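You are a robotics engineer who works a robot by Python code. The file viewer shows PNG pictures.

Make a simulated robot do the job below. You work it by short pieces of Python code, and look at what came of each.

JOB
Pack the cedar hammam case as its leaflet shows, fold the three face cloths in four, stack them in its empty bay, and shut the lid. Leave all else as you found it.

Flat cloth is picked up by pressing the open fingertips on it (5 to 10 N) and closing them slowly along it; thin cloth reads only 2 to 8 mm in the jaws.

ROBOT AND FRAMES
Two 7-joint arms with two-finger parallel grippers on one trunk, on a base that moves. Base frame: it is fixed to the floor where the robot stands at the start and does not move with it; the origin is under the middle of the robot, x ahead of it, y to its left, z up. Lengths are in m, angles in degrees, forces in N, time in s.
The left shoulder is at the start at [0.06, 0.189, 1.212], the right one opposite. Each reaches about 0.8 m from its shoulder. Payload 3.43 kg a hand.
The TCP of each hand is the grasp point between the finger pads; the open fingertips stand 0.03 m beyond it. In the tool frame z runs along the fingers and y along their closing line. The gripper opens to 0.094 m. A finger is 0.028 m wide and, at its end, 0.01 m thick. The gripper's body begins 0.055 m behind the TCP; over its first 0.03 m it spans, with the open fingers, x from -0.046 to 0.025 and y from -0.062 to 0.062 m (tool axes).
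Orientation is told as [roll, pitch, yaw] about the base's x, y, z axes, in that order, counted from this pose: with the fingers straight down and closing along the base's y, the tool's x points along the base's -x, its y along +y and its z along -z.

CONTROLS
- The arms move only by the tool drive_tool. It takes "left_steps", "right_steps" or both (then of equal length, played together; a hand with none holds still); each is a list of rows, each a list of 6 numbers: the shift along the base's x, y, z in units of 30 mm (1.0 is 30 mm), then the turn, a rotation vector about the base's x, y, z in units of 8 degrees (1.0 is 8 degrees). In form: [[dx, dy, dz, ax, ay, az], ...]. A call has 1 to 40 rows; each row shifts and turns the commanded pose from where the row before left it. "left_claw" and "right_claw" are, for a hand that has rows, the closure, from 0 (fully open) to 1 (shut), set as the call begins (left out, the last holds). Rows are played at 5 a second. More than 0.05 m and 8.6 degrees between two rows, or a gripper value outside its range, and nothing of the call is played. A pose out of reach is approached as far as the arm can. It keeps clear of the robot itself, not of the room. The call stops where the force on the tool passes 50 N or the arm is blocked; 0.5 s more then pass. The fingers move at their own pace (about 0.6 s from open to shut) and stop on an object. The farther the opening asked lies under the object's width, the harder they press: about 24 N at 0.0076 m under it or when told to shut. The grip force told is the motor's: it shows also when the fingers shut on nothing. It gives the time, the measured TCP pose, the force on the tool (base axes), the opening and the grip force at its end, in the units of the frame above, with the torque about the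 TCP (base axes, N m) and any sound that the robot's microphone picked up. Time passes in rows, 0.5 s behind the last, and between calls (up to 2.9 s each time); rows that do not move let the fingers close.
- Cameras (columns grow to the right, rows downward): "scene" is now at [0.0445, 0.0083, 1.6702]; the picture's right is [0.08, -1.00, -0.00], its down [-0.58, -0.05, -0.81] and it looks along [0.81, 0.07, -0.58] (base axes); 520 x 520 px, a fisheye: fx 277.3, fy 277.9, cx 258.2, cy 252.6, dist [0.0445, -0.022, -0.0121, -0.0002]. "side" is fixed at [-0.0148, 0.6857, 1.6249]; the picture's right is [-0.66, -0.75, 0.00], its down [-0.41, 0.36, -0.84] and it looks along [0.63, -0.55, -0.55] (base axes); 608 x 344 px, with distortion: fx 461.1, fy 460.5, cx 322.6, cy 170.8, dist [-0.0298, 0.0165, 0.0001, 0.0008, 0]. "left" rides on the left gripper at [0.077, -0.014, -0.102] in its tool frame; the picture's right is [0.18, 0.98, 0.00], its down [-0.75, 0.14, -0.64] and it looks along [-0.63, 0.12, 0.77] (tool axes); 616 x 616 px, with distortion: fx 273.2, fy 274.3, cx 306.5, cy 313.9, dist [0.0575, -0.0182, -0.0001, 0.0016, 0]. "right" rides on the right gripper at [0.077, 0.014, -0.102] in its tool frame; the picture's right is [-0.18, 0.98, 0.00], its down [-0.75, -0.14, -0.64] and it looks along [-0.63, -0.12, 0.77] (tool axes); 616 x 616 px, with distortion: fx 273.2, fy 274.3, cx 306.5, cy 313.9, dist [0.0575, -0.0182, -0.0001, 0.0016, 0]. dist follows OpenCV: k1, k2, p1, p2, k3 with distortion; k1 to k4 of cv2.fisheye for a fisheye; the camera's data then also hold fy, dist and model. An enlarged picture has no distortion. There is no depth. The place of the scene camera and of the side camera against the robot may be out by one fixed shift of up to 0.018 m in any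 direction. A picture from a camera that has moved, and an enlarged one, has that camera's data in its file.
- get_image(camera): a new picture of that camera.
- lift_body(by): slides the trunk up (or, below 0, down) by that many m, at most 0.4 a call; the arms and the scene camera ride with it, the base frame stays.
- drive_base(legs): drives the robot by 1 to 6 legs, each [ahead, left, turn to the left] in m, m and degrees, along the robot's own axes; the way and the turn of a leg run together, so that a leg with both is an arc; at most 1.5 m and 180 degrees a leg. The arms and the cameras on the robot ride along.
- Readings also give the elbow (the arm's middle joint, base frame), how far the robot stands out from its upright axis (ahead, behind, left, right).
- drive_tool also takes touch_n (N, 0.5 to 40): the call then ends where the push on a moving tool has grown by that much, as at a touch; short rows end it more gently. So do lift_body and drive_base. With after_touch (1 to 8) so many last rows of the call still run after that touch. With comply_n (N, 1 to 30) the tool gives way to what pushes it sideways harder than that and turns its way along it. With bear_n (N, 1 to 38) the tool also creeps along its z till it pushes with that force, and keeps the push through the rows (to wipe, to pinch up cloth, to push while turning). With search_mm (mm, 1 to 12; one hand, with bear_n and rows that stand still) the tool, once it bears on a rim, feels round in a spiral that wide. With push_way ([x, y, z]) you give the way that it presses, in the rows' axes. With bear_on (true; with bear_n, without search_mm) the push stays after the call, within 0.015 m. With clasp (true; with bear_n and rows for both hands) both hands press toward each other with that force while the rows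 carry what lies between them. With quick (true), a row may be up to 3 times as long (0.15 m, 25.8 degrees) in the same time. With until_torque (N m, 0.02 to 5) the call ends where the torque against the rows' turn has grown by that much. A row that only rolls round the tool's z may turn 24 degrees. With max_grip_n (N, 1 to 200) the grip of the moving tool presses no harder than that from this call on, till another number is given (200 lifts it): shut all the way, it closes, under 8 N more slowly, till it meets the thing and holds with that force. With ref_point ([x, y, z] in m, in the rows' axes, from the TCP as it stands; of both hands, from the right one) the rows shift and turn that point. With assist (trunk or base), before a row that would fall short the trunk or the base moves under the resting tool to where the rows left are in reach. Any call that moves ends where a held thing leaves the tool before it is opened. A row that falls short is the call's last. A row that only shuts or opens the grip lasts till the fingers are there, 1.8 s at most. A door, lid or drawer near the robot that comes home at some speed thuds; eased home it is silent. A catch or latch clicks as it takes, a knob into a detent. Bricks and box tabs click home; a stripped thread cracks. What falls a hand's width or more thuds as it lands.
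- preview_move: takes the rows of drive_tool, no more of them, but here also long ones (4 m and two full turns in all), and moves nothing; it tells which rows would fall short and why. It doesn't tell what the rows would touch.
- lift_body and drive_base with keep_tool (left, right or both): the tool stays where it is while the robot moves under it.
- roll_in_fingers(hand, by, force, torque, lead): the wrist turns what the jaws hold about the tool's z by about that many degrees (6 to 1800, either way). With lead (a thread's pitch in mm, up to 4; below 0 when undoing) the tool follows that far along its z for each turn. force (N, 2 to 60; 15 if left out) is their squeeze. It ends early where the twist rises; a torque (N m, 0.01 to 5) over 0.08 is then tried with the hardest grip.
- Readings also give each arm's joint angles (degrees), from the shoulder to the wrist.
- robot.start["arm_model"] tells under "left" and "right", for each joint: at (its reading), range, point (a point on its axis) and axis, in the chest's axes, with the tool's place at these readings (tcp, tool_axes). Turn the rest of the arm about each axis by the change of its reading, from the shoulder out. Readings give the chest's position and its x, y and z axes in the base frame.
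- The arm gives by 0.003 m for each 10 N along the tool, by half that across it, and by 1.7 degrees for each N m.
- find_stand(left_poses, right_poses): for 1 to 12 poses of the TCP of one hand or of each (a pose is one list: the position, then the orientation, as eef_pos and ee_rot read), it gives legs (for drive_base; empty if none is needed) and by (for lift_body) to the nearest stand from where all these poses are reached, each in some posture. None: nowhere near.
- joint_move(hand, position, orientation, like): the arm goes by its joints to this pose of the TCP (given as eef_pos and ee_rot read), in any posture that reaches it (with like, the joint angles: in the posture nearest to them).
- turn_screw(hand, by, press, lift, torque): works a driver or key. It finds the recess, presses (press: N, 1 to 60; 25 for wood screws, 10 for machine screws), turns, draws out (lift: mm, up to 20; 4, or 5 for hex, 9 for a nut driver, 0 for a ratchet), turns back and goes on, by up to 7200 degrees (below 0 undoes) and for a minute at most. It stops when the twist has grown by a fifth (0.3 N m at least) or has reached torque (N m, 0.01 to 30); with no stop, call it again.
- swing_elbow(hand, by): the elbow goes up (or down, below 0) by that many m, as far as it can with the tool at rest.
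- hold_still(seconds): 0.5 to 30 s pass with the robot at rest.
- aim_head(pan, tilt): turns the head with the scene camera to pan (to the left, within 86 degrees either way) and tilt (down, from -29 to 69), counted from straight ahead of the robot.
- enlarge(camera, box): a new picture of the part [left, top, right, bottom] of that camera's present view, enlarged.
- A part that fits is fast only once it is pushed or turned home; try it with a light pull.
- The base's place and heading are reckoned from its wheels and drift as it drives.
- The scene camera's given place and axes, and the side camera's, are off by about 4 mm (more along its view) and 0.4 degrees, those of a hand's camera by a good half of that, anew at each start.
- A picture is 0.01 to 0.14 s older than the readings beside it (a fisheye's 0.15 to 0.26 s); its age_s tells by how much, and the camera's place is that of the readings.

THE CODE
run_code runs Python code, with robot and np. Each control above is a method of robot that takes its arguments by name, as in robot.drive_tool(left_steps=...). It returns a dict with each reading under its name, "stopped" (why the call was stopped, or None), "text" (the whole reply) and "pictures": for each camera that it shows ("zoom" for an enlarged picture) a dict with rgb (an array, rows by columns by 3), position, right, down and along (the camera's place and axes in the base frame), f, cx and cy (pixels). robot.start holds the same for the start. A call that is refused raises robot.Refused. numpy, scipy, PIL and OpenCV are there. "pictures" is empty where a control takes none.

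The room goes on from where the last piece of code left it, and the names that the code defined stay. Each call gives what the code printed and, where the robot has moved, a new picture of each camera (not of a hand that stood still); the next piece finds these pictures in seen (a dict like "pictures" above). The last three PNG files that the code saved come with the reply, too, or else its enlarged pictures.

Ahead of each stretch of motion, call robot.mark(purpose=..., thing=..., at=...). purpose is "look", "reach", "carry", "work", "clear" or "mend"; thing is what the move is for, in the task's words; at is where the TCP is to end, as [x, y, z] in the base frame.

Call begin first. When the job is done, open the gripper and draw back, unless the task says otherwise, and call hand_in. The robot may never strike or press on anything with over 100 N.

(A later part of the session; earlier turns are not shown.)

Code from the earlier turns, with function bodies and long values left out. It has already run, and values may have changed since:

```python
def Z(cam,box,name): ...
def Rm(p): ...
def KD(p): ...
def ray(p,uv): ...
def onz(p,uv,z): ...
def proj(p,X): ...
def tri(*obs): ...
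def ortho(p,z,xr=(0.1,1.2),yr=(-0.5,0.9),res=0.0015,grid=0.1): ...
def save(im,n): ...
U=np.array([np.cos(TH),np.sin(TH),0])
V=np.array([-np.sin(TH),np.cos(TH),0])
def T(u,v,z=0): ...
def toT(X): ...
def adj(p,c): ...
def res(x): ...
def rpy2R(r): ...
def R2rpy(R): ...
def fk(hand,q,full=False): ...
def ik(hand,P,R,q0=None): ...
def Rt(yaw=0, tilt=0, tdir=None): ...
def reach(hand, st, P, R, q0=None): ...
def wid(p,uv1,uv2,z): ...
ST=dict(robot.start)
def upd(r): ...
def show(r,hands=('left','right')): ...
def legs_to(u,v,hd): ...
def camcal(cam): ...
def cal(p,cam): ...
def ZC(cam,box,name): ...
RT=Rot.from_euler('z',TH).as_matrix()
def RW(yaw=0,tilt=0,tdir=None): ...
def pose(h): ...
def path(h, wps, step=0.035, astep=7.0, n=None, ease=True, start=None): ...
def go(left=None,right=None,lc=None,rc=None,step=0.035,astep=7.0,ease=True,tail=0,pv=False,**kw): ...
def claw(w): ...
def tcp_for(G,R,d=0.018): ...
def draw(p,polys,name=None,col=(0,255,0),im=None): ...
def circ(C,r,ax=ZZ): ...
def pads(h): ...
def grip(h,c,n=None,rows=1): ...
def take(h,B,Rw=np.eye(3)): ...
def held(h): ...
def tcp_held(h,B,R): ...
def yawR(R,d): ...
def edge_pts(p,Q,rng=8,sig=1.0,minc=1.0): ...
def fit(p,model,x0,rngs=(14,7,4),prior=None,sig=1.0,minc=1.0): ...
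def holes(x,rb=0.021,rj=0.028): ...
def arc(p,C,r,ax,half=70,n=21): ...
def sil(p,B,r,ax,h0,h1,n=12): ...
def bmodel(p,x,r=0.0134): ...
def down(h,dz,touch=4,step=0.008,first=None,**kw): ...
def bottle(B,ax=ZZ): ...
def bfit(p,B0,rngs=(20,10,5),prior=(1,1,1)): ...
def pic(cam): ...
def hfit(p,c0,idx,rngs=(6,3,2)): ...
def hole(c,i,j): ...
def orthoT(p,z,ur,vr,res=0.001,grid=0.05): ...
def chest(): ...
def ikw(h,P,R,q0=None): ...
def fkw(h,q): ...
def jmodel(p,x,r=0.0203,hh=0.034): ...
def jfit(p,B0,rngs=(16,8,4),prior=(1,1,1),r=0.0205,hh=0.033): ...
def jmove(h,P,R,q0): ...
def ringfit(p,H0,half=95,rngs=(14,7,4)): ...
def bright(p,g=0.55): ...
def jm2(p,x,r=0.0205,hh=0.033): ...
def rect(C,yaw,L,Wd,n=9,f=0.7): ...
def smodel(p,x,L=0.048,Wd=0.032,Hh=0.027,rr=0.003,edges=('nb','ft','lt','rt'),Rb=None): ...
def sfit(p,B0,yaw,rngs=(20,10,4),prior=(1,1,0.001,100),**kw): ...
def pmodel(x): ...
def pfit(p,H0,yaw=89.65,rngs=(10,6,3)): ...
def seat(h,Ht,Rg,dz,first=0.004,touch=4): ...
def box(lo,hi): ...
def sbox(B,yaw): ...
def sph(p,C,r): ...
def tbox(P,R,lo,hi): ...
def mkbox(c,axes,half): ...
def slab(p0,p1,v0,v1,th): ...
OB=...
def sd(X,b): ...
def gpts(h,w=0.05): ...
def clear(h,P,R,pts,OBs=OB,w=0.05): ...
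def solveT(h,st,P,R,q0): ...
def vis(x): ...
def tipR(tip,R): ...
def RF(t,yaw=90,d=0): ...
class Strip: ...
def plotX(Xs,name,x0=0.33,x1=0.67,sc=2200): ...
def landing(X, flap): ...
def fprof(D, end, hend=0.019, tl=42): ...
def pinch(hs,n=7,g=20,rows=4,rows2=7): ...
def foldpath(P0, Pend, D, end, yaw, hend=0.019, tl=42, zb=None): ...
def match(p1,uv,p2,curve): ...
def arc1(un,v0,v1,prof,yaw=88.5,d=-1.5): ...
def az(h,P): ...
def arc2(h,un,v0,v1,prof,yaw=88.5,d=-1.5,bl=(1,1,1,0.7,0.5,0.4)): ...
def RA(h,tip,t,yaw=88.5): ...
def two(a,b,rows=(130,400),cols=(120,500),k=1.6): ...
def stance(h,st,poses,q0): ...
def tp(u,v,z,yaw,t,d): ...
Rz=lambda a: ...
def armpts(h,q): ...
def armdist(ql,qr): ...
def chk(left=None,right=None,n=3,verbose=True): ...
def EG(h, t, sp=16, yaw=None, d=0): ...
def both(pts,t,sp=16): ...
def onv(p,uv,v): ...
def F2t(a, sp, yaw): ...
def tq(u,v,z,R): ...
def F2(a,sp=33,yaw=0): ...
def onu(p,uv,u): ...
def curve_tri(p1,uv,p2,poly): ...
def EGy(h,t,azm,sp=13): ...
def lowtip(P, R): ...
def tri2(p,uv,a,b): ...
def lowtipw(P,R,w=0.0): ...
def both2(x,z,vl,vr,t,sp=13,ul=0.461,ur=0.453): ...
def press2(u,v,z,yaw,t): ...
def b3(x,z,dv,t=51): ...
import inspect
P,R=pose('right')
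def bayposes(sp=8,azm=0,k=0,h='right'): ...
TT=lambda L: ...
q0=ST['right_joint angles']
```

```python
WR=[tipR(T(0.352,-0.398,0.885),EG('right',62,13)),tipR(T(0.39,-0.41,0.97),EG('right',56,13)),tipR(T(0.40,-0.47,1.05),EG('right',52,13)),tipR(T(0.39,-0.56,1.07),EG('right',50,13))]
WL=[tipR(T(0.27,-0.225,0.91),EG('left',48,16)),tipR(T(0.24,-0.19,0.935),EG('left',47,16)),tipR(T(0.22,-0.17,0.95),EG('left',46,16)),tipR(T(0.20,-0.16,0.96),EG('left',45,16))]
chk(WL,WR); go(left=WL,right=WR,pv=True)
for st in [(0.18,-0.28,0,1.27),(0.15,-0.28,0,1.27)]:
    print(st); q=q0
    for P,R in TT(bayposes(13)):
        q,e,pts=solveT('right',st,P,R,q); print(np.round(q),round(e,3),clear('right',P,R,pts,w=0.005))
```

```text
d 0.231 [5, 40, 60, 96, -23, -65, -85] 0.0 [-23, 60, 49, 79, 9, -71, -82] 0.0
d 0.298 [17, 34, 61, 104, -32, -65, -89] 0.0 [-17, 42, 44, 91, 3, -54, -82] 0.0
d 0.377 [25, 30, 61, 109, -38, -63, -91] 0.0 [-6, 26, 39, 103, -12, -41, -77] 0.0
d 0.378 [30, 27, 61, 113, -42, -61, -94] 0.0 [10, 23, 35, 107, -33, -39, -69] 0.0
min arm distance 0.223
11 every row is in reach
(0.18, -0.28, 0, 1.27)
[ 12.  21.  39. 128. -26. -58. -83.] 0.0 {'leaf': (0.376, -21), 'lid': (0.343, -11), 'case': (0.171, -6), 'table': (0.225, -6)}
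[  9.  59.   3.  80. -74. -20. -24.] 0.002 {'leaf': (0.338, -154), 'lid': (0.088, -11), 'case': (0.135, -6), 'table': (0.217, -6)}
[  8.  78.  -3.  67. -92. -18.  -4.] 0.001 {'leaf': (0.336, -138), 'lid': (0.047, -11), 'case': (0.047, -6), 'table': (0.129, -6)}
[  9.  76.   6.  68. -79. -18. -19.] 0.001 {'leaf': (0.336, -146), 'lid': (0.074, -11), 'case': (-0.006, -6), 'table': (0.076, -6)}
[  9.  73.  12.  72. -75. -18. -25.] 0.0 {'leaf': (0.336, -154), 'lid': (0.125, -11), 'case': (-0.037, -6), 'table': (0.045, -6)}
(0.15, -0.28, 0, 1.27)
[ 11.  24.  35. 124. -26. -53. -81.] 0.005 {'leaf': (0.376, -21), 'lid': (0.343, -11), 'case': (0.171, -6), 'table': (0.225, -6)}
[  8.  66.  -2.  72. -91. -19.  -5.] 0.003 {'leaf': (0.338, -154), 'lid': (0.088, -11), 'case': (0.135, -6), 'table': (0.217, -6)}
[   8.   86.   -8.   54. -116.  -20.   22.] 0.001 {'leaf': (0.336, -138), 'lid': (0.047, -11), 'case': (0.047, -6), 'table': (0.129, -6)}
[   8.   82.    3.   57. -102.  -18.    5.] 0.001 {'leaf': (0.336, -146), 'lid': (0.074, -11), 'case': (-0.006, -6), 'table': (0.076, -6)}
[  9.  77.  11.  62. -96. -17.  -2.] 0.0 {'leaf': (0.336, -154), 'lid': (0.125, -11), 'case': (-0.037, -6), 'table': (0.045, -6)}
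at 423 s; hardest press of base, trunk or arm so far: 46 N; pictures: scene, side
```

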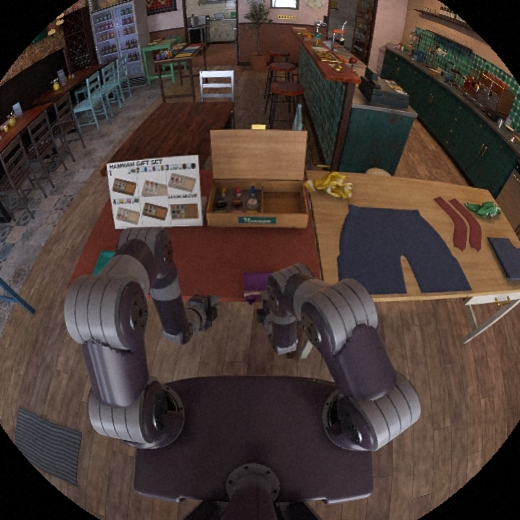

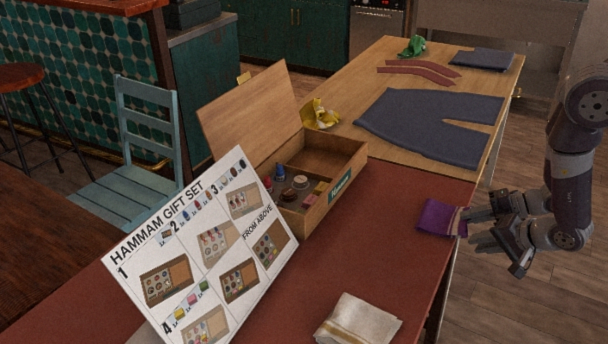

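```python
robot.mark(purpose='carry',thing='purple face cloth',at=[float(a) for a in WR[-1][0]])
r=go(left=WL,right=WR,step=0.028)
```

```text
t=425.9 stop=None
 left T[ 0.1797 -0.1516  0.9809] rot[46.0, -11.3, -79.5] F[-0.5, 0.3, 0.7] w=0.0170 g=0.1 q[30.7, 26.5, 60.7, 113.2, -42.7, -60.8, -93.4]
 right T[ 0.3672 -0.5667  1.0887] rot[-51.1, -8.2, 122.3] F[-0.5, -0.5, 0.1] w=0.0048 g=14.6 q[10.4, 22.0, 37.3, 106.2, -33.4, -38.9, -69.3]
 base [-0.0128, -0.4107, 23.1] chest [-0.0074, -0.4056, 1.2714]
at 426 s; hardest press of base, trunk or arm so far: 46 N; pictures: scene, right, left, side
```

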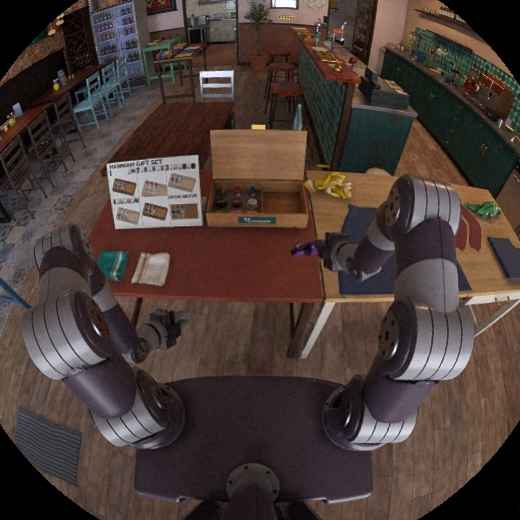

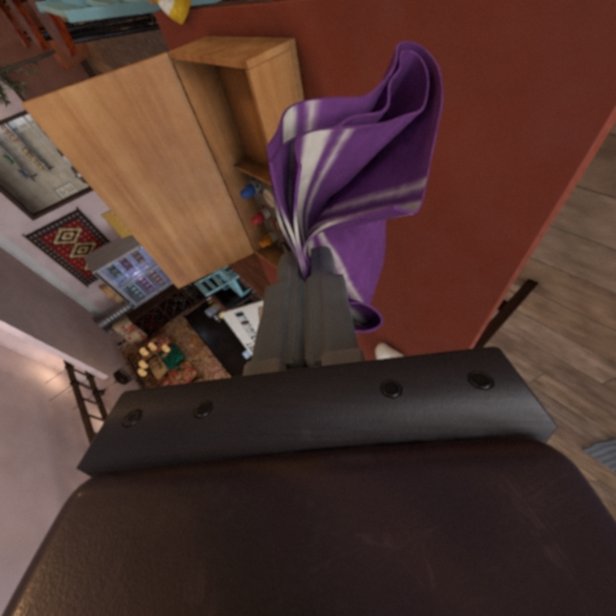

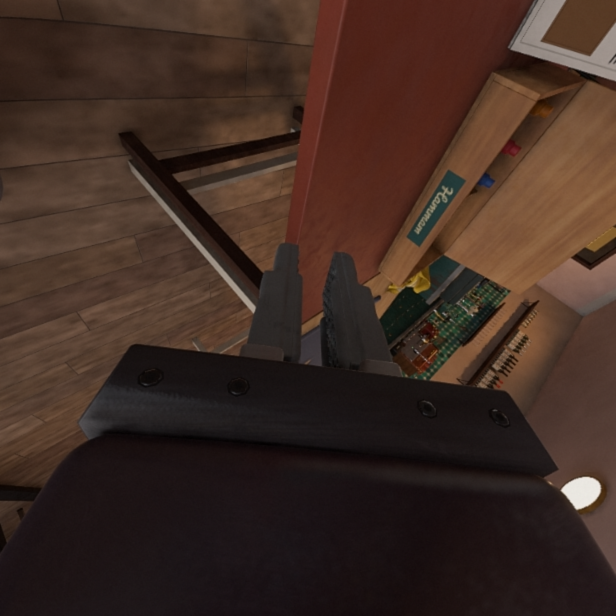

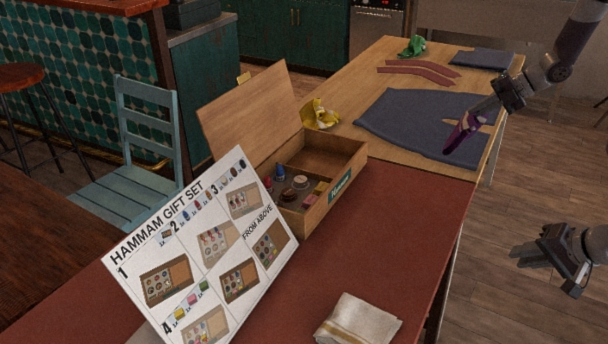

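```python
a=ZC('side',[420,80,520,180],'a'); b=ZC('scene',[280,215,350,285],'b'); c=ZC('right',[240,20,480,350],'c')
```

```text
at 426 s; hardest press of base, trunk or arm so far: 46 N; pictures: a.png, b.png, c.png
```

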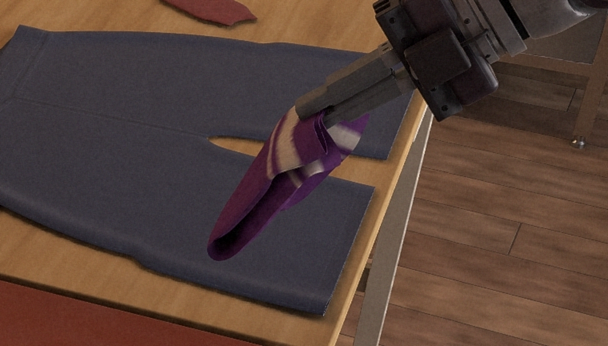

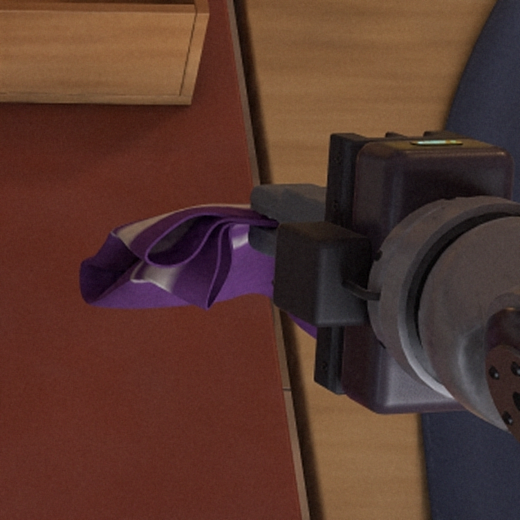

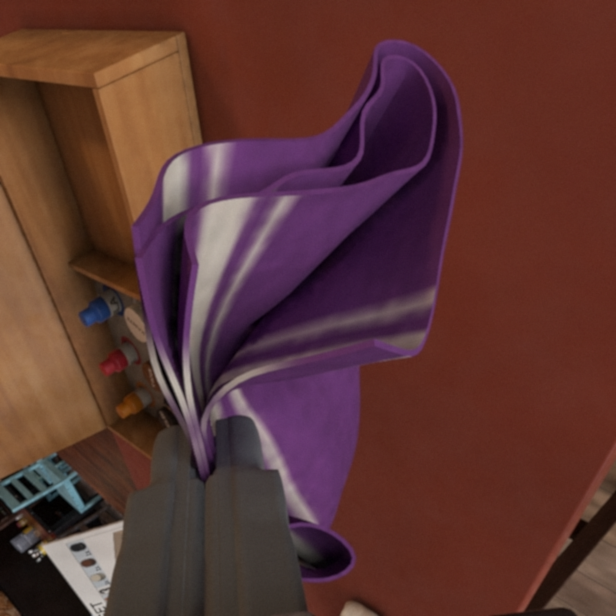

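```python
b=ZC('scene',[265,285,345,365],'b')
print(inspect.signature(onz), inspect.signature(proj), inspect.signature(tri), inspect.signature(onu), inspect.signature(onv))
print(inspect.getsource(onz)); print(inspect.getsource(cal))
```

```text
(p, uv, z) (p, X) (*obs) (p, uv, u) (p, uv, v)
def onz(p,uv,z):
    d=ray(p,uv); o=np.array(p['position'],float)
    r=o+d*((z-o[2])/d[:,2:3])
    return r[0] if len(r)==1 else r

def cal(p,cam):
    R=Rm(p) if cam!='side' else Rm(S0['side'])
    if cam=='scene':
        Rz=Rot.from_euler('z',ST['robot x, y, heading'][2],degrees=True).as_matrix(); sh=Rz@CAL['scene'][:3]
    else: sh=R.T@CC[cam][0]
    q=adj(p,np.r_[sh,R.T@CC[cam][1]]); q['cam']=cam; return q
at 426 s; hardest press of base, trunk or arm so far: 46 N; pictures: b.png
```

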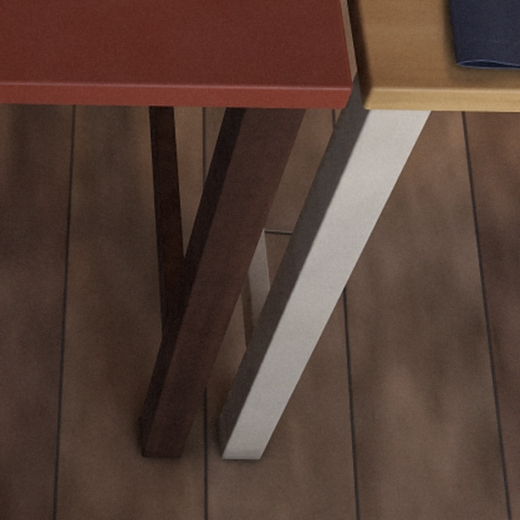

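```python
print([toT(x) for x in onz(b,[[141,457],[182,458],[220,460]],0.0)])
x,y,hd=ST['robot x, y, heading']
a=np.radians(hd)
def leg(p0,p1):
    d=T(*p1)[:2]-T(*p0)[:2]; return [float(d[0]*np.cos(a)+d[1]*np.sin(a)),float(-d[0]*np.sin(a)+d[1]*np.cos(a)),0]
print(leg((-0.167,-0.3754),(0.18,-0.28)))
```

```text
[array([ 0.3636, -0.5524,  0.    ]), array([ 0.3632, -0.594 ,  0.    ]), array([ 0.3618, -0.6325,  0.    ])]
[0.3484556695426839, 0.08993779163154868, 0]
at 426 s; hardest press of base, trunk or arm so far: 46 N; pictures: none, as the robot has not moved
```

```python
P,R=pose('right')
robot.mark(purpose='carry',thing='purple face cloth',at=[float(a) for a in P+0.347*U+0.0954*V])
r=upd(robot.drive_base(legs=[leg((-0.167,-0.3754),(0.18,-0.28))])); show(r); print(toT([ST['robot x, y, heading'][0],ST['robot x, y, heading'][1],0]))
```

```text
t=428.8 stop=None
 left T[ 0.5359 -0.0558  0.9802] rot[45.9, -11.3, -79.6] F[-0.5, -0.3, 1.3] w=0.0170 g=0.1 q[30.7, 26.6, 60.7, 113.1, -42.7, -60.8, -93.4]
 right T[ 0.7237 -0.4715  1.0879] rot[-51.0, -8.2, 122.2] F[-0.3, -0.7, -0.3] w=0.0048 g=15.3 q[10.4, 22.1, 37.2, 106.0, -33.5, -38.9, -69.2]
 base [0.2823, -0.1848, 23.1] chest [0.2858, -0.1821, 1.2713]
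[ 0.1915 -0.2778  0.    ]
at 429 s; hardest press of base, trunk or arm so far: 46 N; pictures: scene, right, left, side
```

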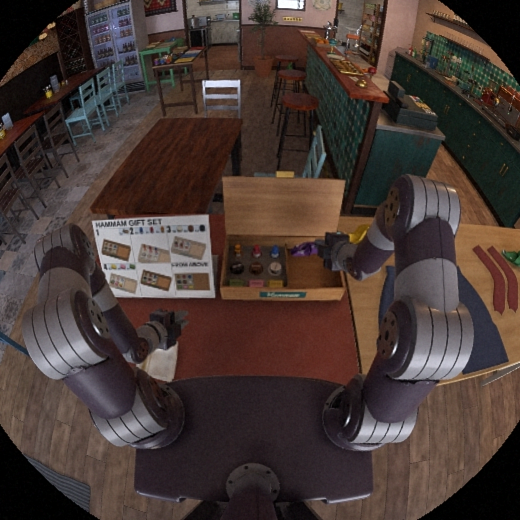

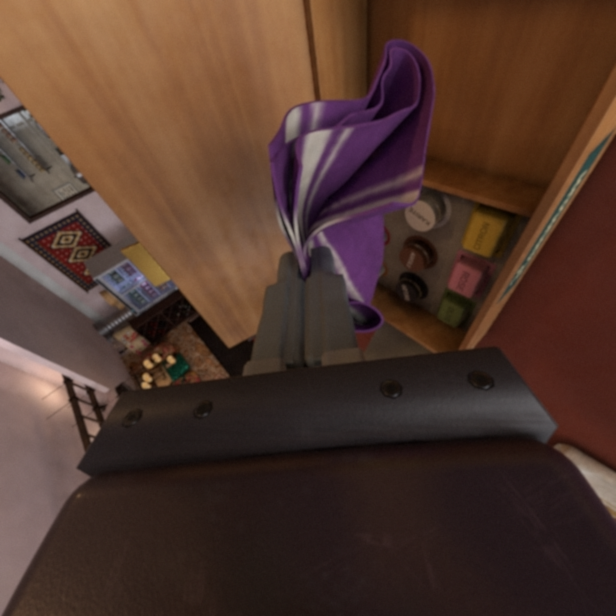

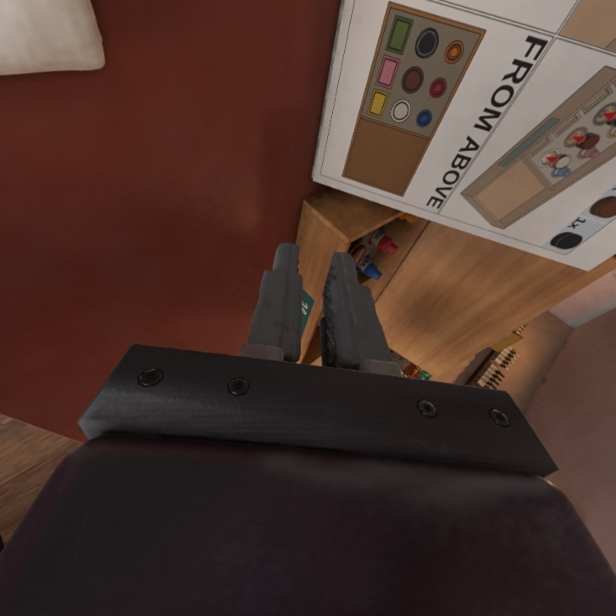

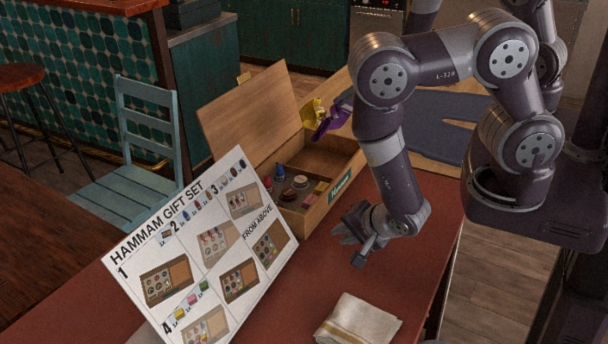

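```python
ps=pic('scene'); pr=pic('right')
b=ZC('scene',[210,195,360,345],'b')
a=ZC('side',[290,80,390,180],'a')
im=orthoT(ps,0.902,(0.64,1.0),(-0.66,-0.1),0.001,0.05); save(im,'o')
```

```text
at 431 s; hardest press of base, trunk or arm so far: 46 N; pictures: b.png, a.png, o.png
```

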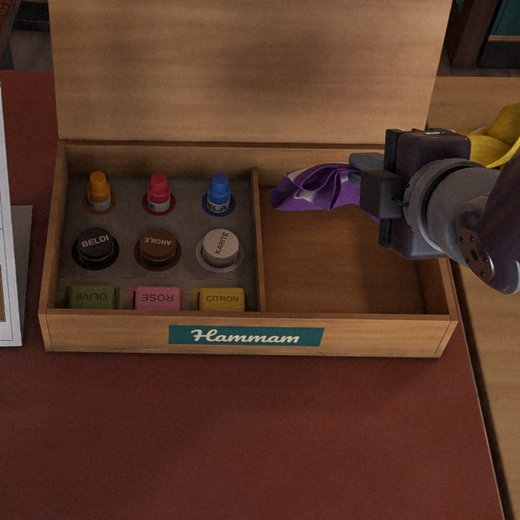

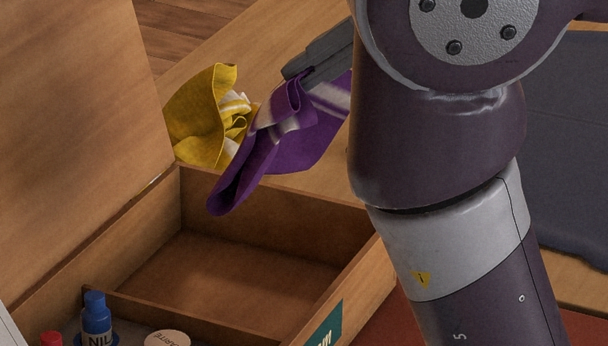

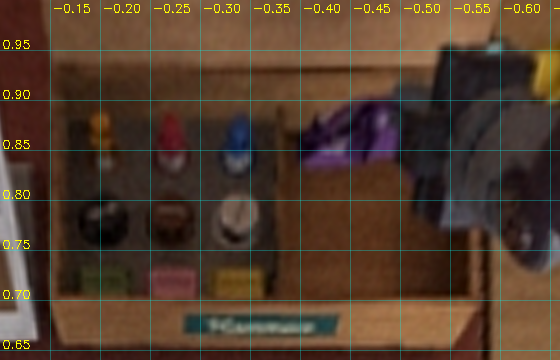

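```python
print('wall',[np.round(toT(x),3) for x in onz(b,[[38,312],[459,319],[57,141],[450,314],[46,310]],0.902)])
print('div',[np.round(toT(x),3) for x in onz(b,[[258,169],[266,305]],0.865)])
# right cam: wall edges
print('rc front wall inner/outer',[np.round(toT(x),3) for x in onz(pr,[[610,88],[540,205],[478,318],[616,105],[545,215],[470,348]],0.902)])
print('rc back wall',[np.round(toT(x),3) for x in onz(pr,[[307,10],[318,95]],0.902)])
print('rc div',[np.round(toT(x),3) for x in onz(pr,[[435,185],[530,212],[440,178],[535,205]],0.865)])
# cloth lower left corner: scene (272,203), side (214,210)
print(tri((b,[273,203]),(a,[215,210])))
X=tri((b,[273,203]),(a,[215,210]))[0]; print(toT(X))
X=tri((pr,[402,42]),(a,[305,170])); print(X,toT(X[0]))
```

```text
wall [array([ 0.698, -0.152,  0.902]), array([ 0.694, -0.581,  0.902]), array([ 0.93 , -0.152,  0.902]), array([ 0.7  , -0.573,  0.902]), array([ 0.7  , -0.16 ,  0.902])]
div [array([ 0.92 , -0.392,  0.865]), array([ 0.731, -0.39 ,  0.865])]
rc front wall inner/outer [array([ 0.688, -0.496,  0.902]), array([ 0.69 , -0.429,  0.902]), array([ 0.689, -0.29 ,  0.902]), array([ 0.682, -0.489,  0.902]), array([ 0.684, -0.423,  0.902]), array([ 0.681, -0.232,  0.902])]
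rc back wall [array([ 0.913, -0.532,  0.902]), array([ 0.911, -0.475,  0.902])]
rc div [array([ 0.788, -0.397,  0.865]), array([ 0.7  , -0.397,  0.865]), array([ 0.785, -0.406,  0.865]), array([ 0.7  , -0.404,  0.865])]
(array([ 0.8811, -0.0633,  0.9694]), [2.3, 2.3])
[ 0.7919 -0.3915  0.9694]
(array([ 0.9163, -0.1947,  0.9514]), [4.1, 4.1]) [ 0.7748 -0.5265  0.9514]
at 431 s; hardest press of base, trunk or arm so far: 46 N; pictures: none, as the robot has not moved
```

```python
WR=[tipR(T(0.835,-0.492,1.045),EG('right',46,13)),tipR(T(0.868,-0.495,0.97),EG('right',42,13))]
go(right=WR,pv=True)
robot.mark(purpose='carry',thing='purple face cloth',at=[float(a) for a in WR[-1][0]])
r=go(right=WR,step=0.025)
```

```text
7 every row is in reach
t=433.6 stop=None
 right T[ 0.8469 -0.502   0.9931] rot[-42.9, -9.9, 121.2] F[-0.3, -1.2, -0.3] w=0.0048 g=14.6 q[11.3, 59.3, 15.8, 75.2, -64.3, -22.6, -35.7]
 base [0.2823, -0.1848, 23.1] chest [0.2857, -0.1829, 1.2712]
at 434 s; hardest press of base, trunk or arm so far: 46 N; pictures: scene, right, side
```

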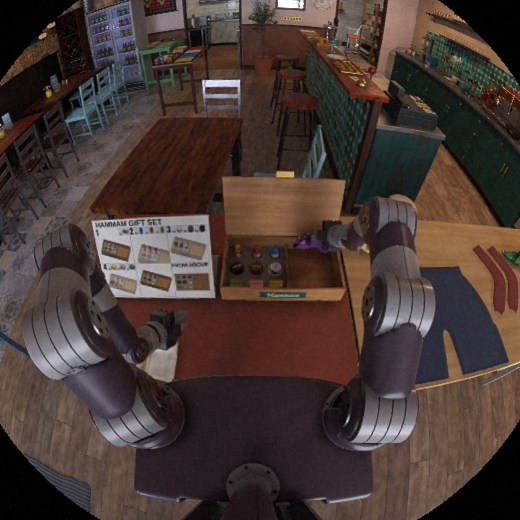

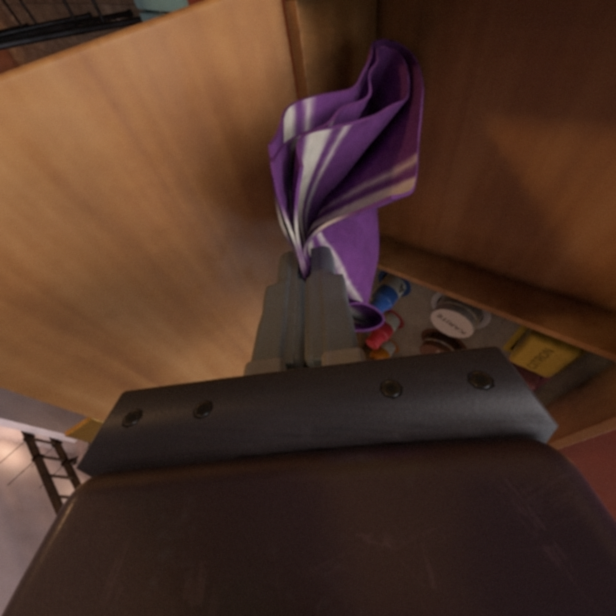

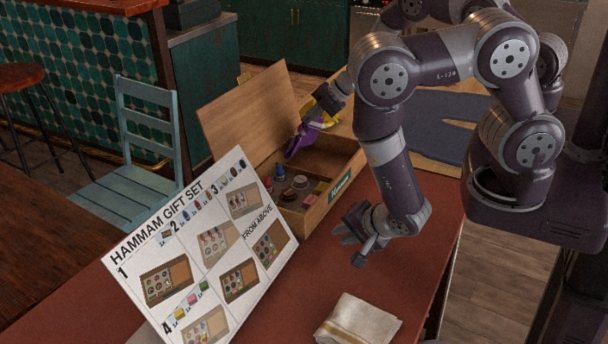

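```python
pr=pic('right')
b=ZC('scene',[270,210,360,300],'b')
a=ZC('side',[260,100,360,200],'a')
print('rc back wall top inner',[np.round(toT(x),3) for x in onz(pr,[[297,5],[308,90]],0.902)])
print('rc back wall foot',[np.round(toT(x),3) for x in onz(pr,[[378,10],[381,230]],0.828)])
print('rc div',[np.round(toT(x),3) for x in onz(pr,[[385,252],[610,328],[385,267],[610,350]],0.865)])
```

```text
rc back wall top inner [array([ 0.91 , -0.582,  0.902]), array([ 0.91 , -0.551,  0.902])]
rc back wall foot [array([ 0.913, -0.564,  0.828]), array([ 0.902, -0.409,  0.828])]
rc div [array([ 0.876, -0.42 ,  0.865]), array([ 0.721, -0.422,  0.865]), array([ 0.875, -0.401,  0.865]), array([ 0.712, -0.403,  0.865])]
at 434 s; hardest press of base, trunk or arm so far: 46 N; pictures: b.png, a.png
```

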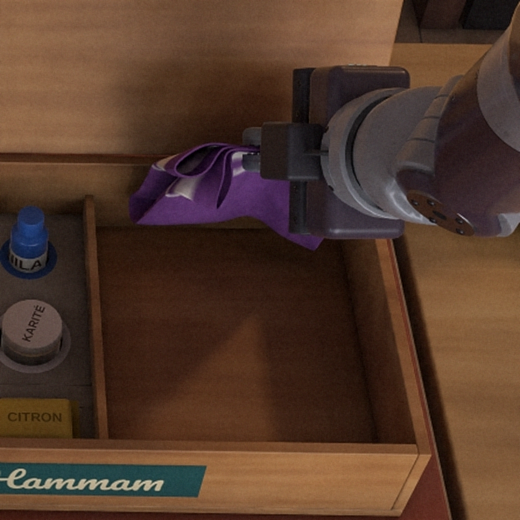

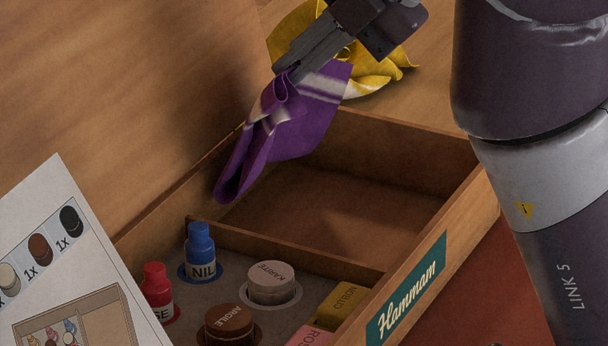

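```python
for o in [((b,[133,217]),(a,[226,203])),((b,[315,249]),(pr,[415,190])),((a,[349,65]),(pr,[415,190])),((a,[349,65]),(b,[315,249])),((a,[312,152]),(pr,[400,45]))]:
    X=tri(*o); print(toT(X[0]),X[1])
```

```text
[ 0.9046 -0.4175  0.8644] [0.2, 0.2]
[ 0.8316 -0.5242  0.9245] [0.4, 0.4]
[ 0.8292 -0.5417  0.959 ] [11.0, 11.0]
[ 0.8126 -0.5116  0.972 ] [14.5, 14.5]
[ 0.8855 -0.5541  0.8513] [1.3, 1.3]
at 434 s; hardest press of base, trunk or arm so far: 46 N; pictures: none, as the robot has not moved
```

```python
WR=[tipR(T(0.868,-0.497,0.937),EG('right',41,13)),tipR(T(0.828,-0.497,0.897),EG('right',35,13))]
robot.mark(purpose='carry',thing='purple face cloth',at=[float(a) for a in WR[-1][0]])
r=go(right=WR,step=0.015)
b=ZC('scene',[270,210,360,300],'b')
a=ZC('side',[260,110,360,210],'a')
```

```text
t=435.4 stop=None
 right T[ 0.8117 -0.5041  0.9205] rot[-35.5, -10.6, 119.6] F[-0.6, -0.6, 0.2] w=0.0048 g=14.8 q[11.7, 66.4, 16.8, 73.1, -66.5, -20.7, -34.3]
 base [0.2823, -0.1848, 23.1] chest [0.2856, -0.1829, 1.2712]
at 436 s; hardest press of base, trunk or arm so far: 46 N; pictures: scene, right, side, b.png, a.png
```

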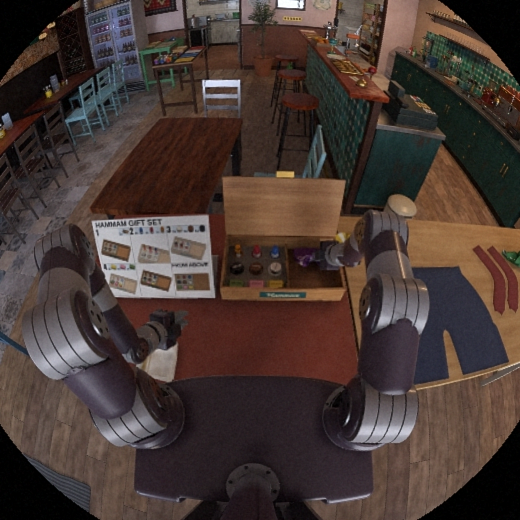

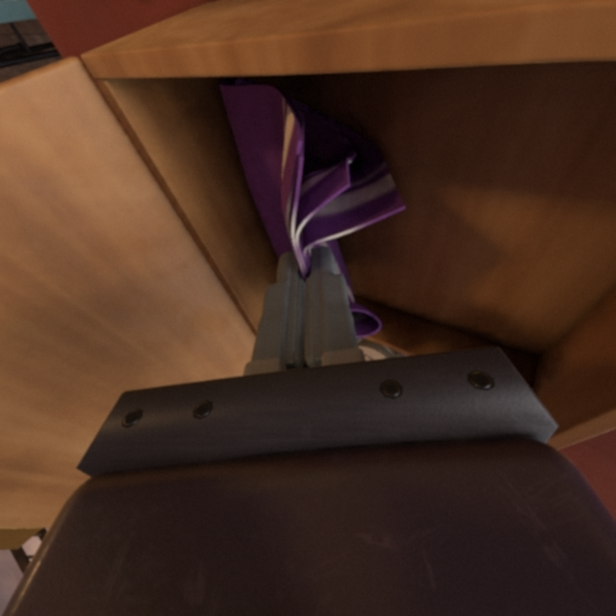

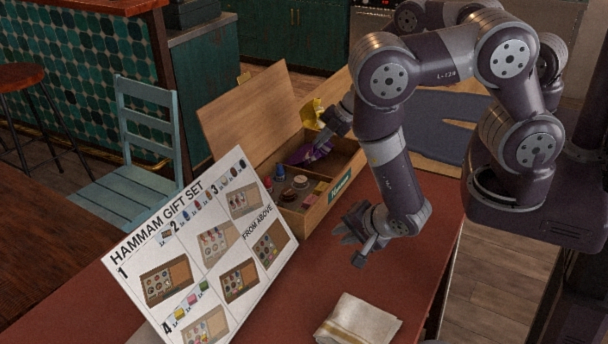

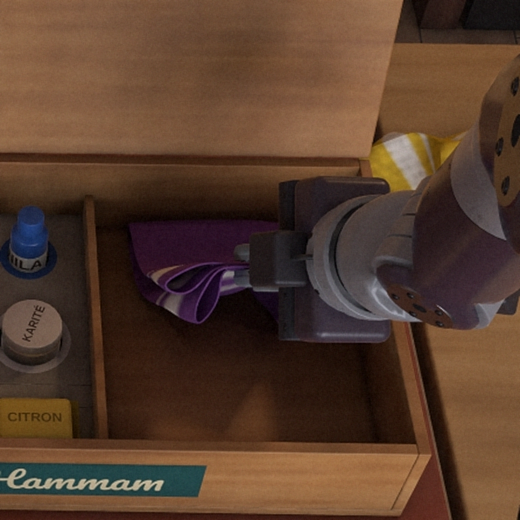

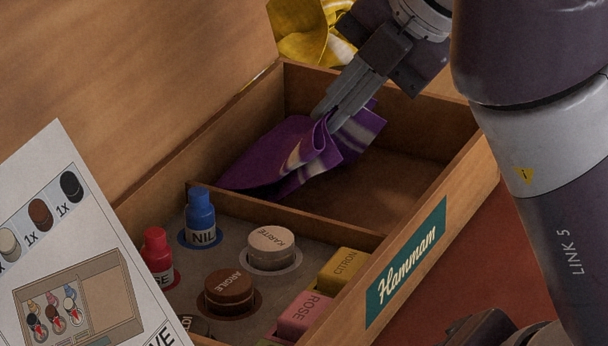

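```python
WR=[tipR(T(0.803,-0.497,0.875),EG('right',30,13)),tipR(T(0.785,-0.497,0.857),EG('right',25,13))]
G=gpts('right',0.005)
for P,R in WR:
    X=toT(P)+G[:,:3]@(RT.T@R).T
    d=np.hypot(np.maximum(X[:,0]-0.689,0),np.maximum(X[:,2]-0.902,0))-G[:,3]; print(d.min())
robot.mark(purpose='carry',thing='purple face cloth',at=[float(a) for a in WR[-1][0]])
r=go(right=WR,step=0.015,touch_n=8)
b=ZC('scene',[270,210,360,300],'b')
a=ZC('side',[260,110,360,210],'a')
```

```text
0.027238878990335242
0.009989082719516092
t=438.1 stop=None
 right T[ 0.7726 -0.5039  0.8836] rot[-25.5, -11.7, 117.6] F[-0.2, -0.4, 0.6] w=0.0048 g=14.9 q[11.9, 72.2, 9.7, 78.0, -82.6, -17.5, -18.1]
 base [0.2823, -0.1848, 23.1] chest [0.2857, -0.1829, 1.2712]
at 438 s; hardest press of base, trunk or arm so far: 46 N; pictures: scene, right, side, b.png, a.png
```

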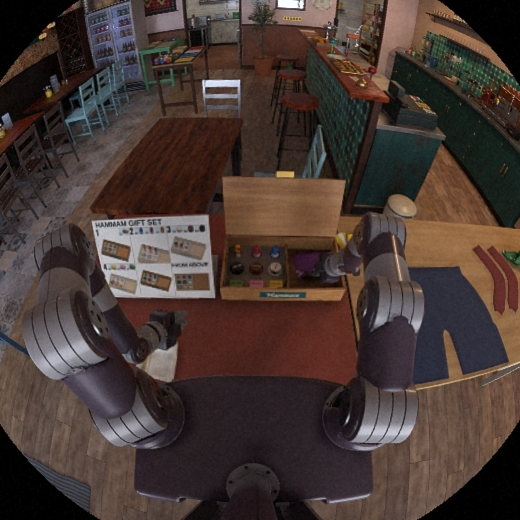

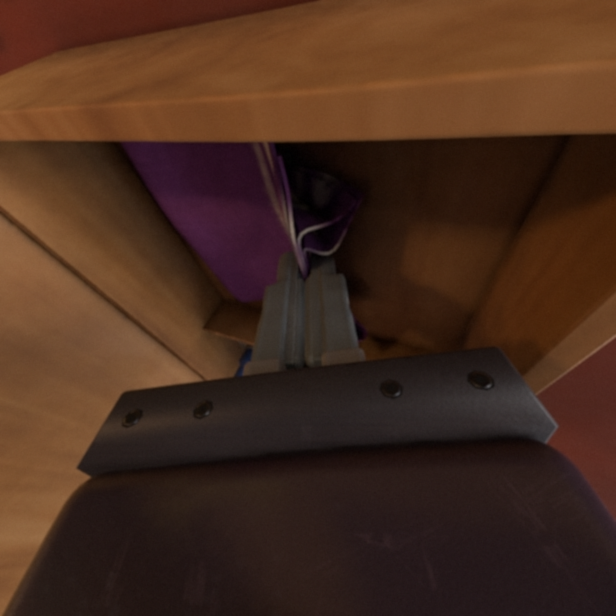

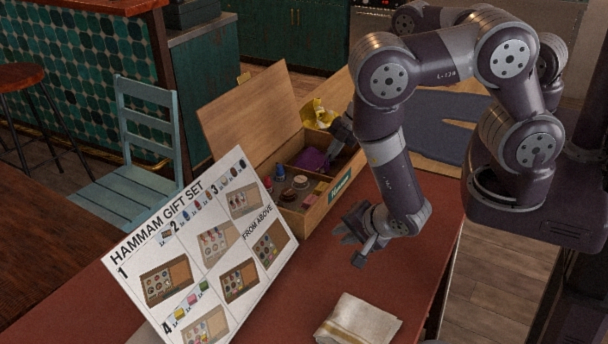

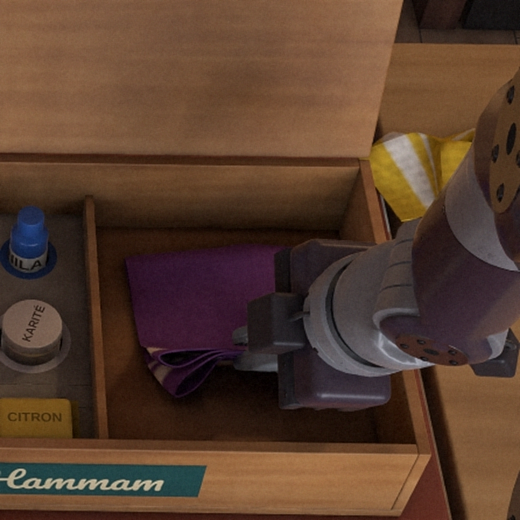

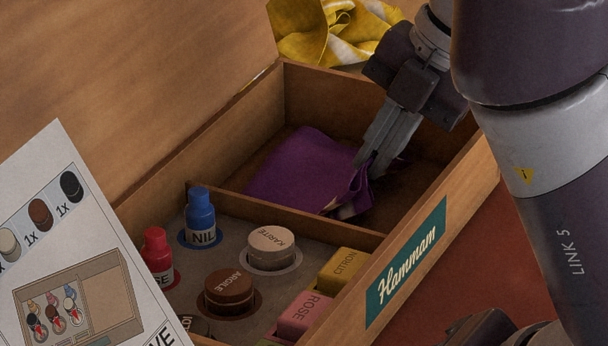

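```python
c=ZC('right',[230,120,400,290],'c')
from PIL import Image
def bright(p,name,g=0.55):
    x=(np.array(p['rgb'],float)/255)**g*255; Image.fromarray(x.astype(np.uint8)).save(name+'.png')
bright(c,'c')
a=ZC('side',[295,145,345,185],'a'); bright(a,'a')
```

```text
at 438 s; hardest press of base, trunk or arm so far: 46 N; pictures: c.png, a.png
```

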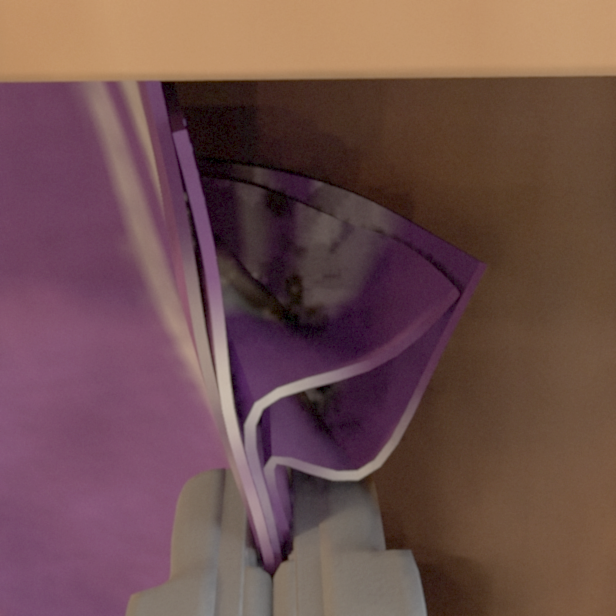

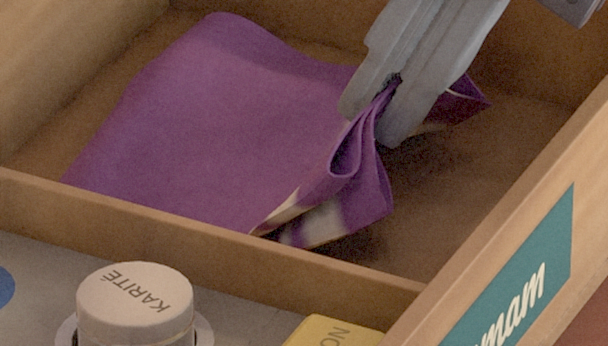

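```python
WR=[tipR(T(0.775,-0.497,0.866),EG('right',27,13)),tipR(T(0.755,-0.497,0.885),EG('right',31,13)),tipR(T(0.73,-0.497,0.925),EG('right',35,13)),tipR(T(0.70,-0.497,0.97),EG('right',40,13))]
G=gpts('right',0.018)
for P,R in WR:
    X=toT(P)+G[:,:3]@(RT.T@R).T
    d=np.hypot(np.maximum(X[:,0]-0.689,0),np.maximum(X[:,2]-0.902,0))-G[:,3]; print(d.min())
robot.mark(purpose='clear',thing='purple face cloth',at=[float(a) for a in WR[-1][0]])
grip('right',claw(0.016))
r=go(right=WR,step=0.018)
b=ZC('scene',[270,210,360,300],'b'); bright(b,'b',0.7)
a=ZC('side',[275,130,365,200],'a'); bright(a,'a',0.7)
```

```text
0.006452186788306724
0.019299117911102948
0.02384545220379915
0.06295318861174592
t=439.0 stop=None
 right T[ 0.7728 -0.5039  0.8839] rot[-25.5, -11.6, 117.6] F[-0.6, -0.4, 0.2] w=0.0156 g=0.2 q[11.9, 72.2, 9.6, 78.1, -82.9, -17.4, -17.8]
 base [0.2823, -0.1848, 23.1] chest [0.2856, -0.1829, 1.2712]
  ! left_mean force: [-0.52, -0.17, 0.62]
  ! right_mean force: [-0.35, -0.62, 0.33]
t=441.3 stop=None
 right T[ 0.6808 -0.5028  0.9924] rot[-40.7, -9.7, 120.7] F[-0.5, -0.9, 0.0] w=0.0156 g=0.0 q[16.6, 31.1, 45.0, 98.0, -39.7, -37.0, -69.7]
 base [0.2823, -0.1848, 23.1] chest [0.2851, -0.1828, 1.2712]
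at 441 s; hardest press of base, trunk or arm so far: 46 N; pictures: scene, right, side, b.png, a.png
```

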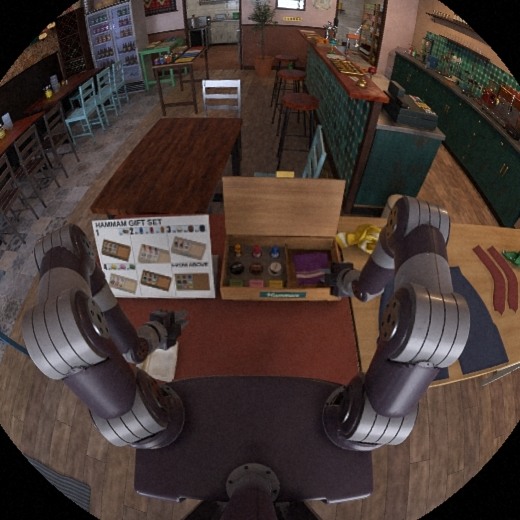

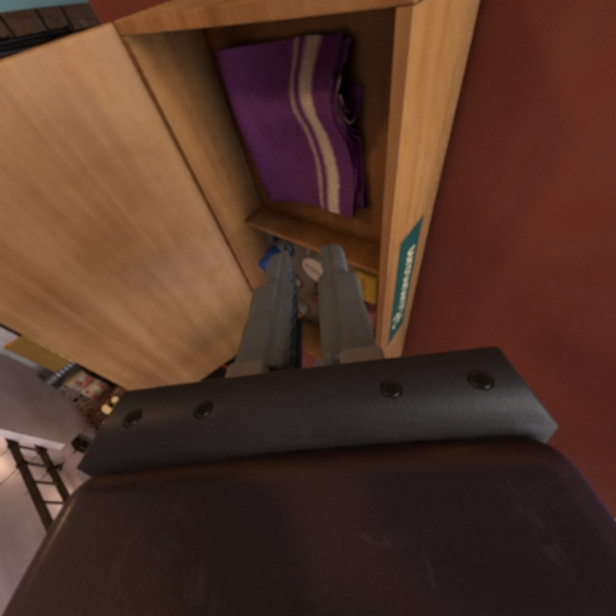

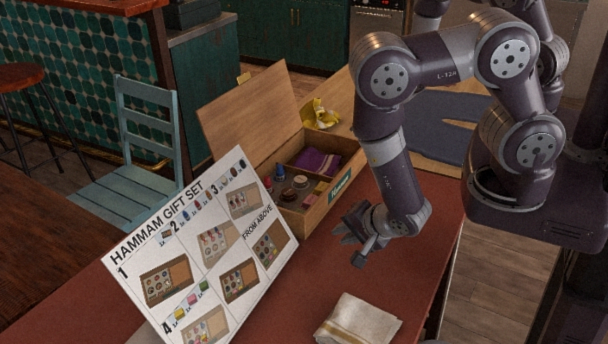

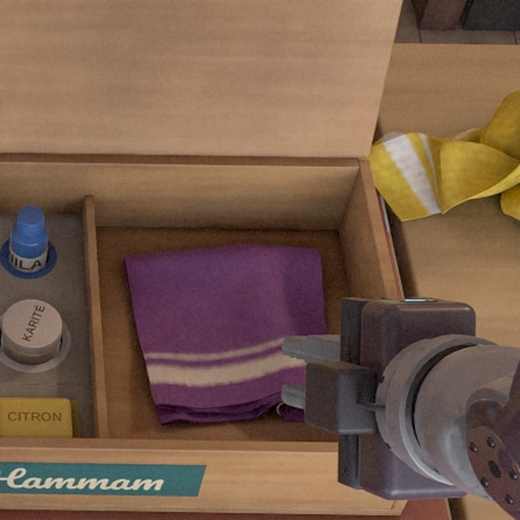

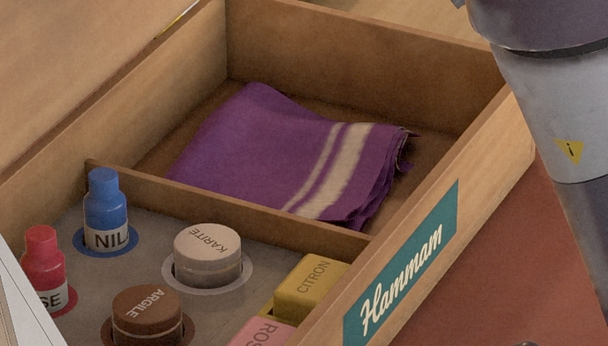

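```python
c=ZC('right',[205,20,405,220],'c'); bright(c,'c',0.6)
c2=ZC('right',[310,25,410,145],'c2'); bright(c2,'c2',0.5)
a=ZC('side',[318,148,348,168],'a'); bright(a,'a',0.55)
```

```text
at 441 s; hardest press of base, trunk or arm so far: 46 N; pictures: c.png, c2.png, a.png
```

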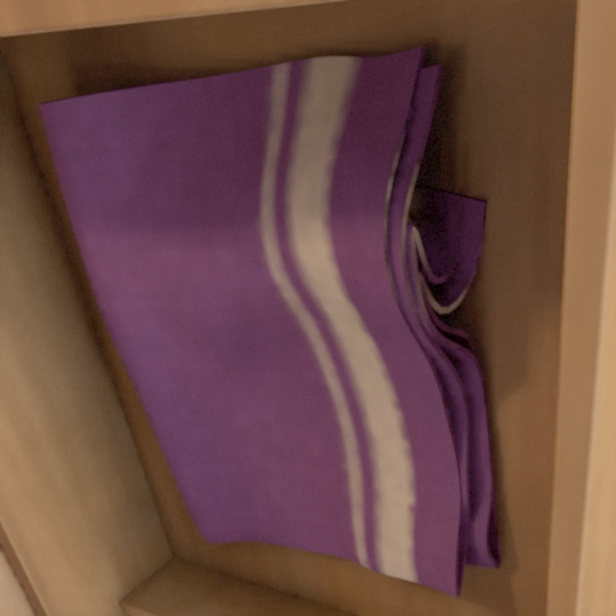

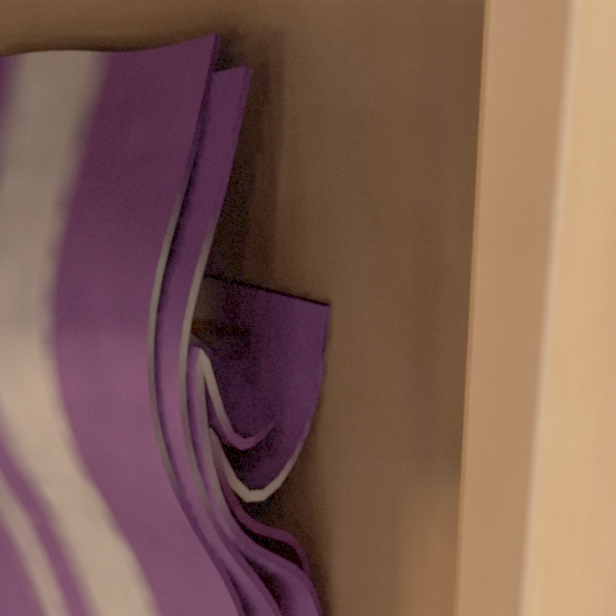

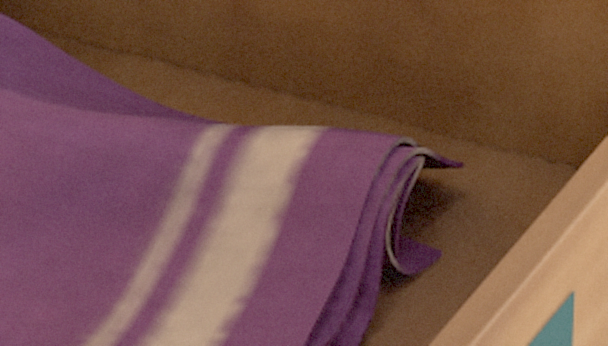

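```python
print('lowest corner',toT(onz(c2,[330,305],0.829)), 'edge', toT(onz(c2,[205,277],0.829)), toT(onz(c2,[312,410],0.829)))
for o in [((c2,[330,305]),(a,[440,254])),((c2,[252,68]),(a,[463,164])),((c2,[250,498]),(a,[405,270])),((c2,[155,330]),(a,[405,139]))]:
    X=tri(*o); print(toT(X[0]),X[1])
print('top corners',[np.round(toT(x),3) for x in onz(c,[[42,103],[422,46],[460,596],[208,542],[500,566]],0.834)])
print('floor corners',[np.round(toT(x),3) for x in onz(c,[[172,558],[68,35]],0.828)])
pr=pic('right')
print('walls',[np.round(toT(x),3) for x in onz(pr,[[395,9],[125,37],[378,330]],0.902)])
im=orthoT(pr,0.832,(0.68,0.93),(-0.60,-0.38),0.0004,0.02); 
x=(np.array(im,float)/255)**0.6*255; Image.fromarray(x.astype(np.uint8)).save('o.png')
```

```text
lowest corner [ 0.7473 -0.5324  0.829 ] edge [ 0.7671 -0.5352  0.829 ] [ 0.7504 -0.5202  0.829 ]
[ 0.7588 -0.5285  0.8198] [5.1, 5.1]
[ 0.7657 -0.5553  0.8265] [5.0, 5.0]
[ 0.762  -0.5083  0.8295] [0.7, 0.7]
[ 0.7708 -0.5333  0.844 ] [4.4, 4.4]
top corners [array([ 0.893, -0.555,  0.834]), array([ 0.76 , -0.561,  0.834]), array([ 0.756, -0.425,  0.834]), array([ 0.877, -0.417,  0.834]), array([ 0.741, -0.44 ,  0.834])]
floor corners [array([ 0.913, -0.397,  0.828]), array([ 0.88 , -0.567,  0.828])]
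walls [array([ 0.691, -0.579,  0.902]), array([ 0.906, -0.58 ,  0.902]), array([ 0.688, -0.355,  0.902])]
at 441 s; hardest press of base, trunk or arm so far: 46 N; pictures: o.png
```

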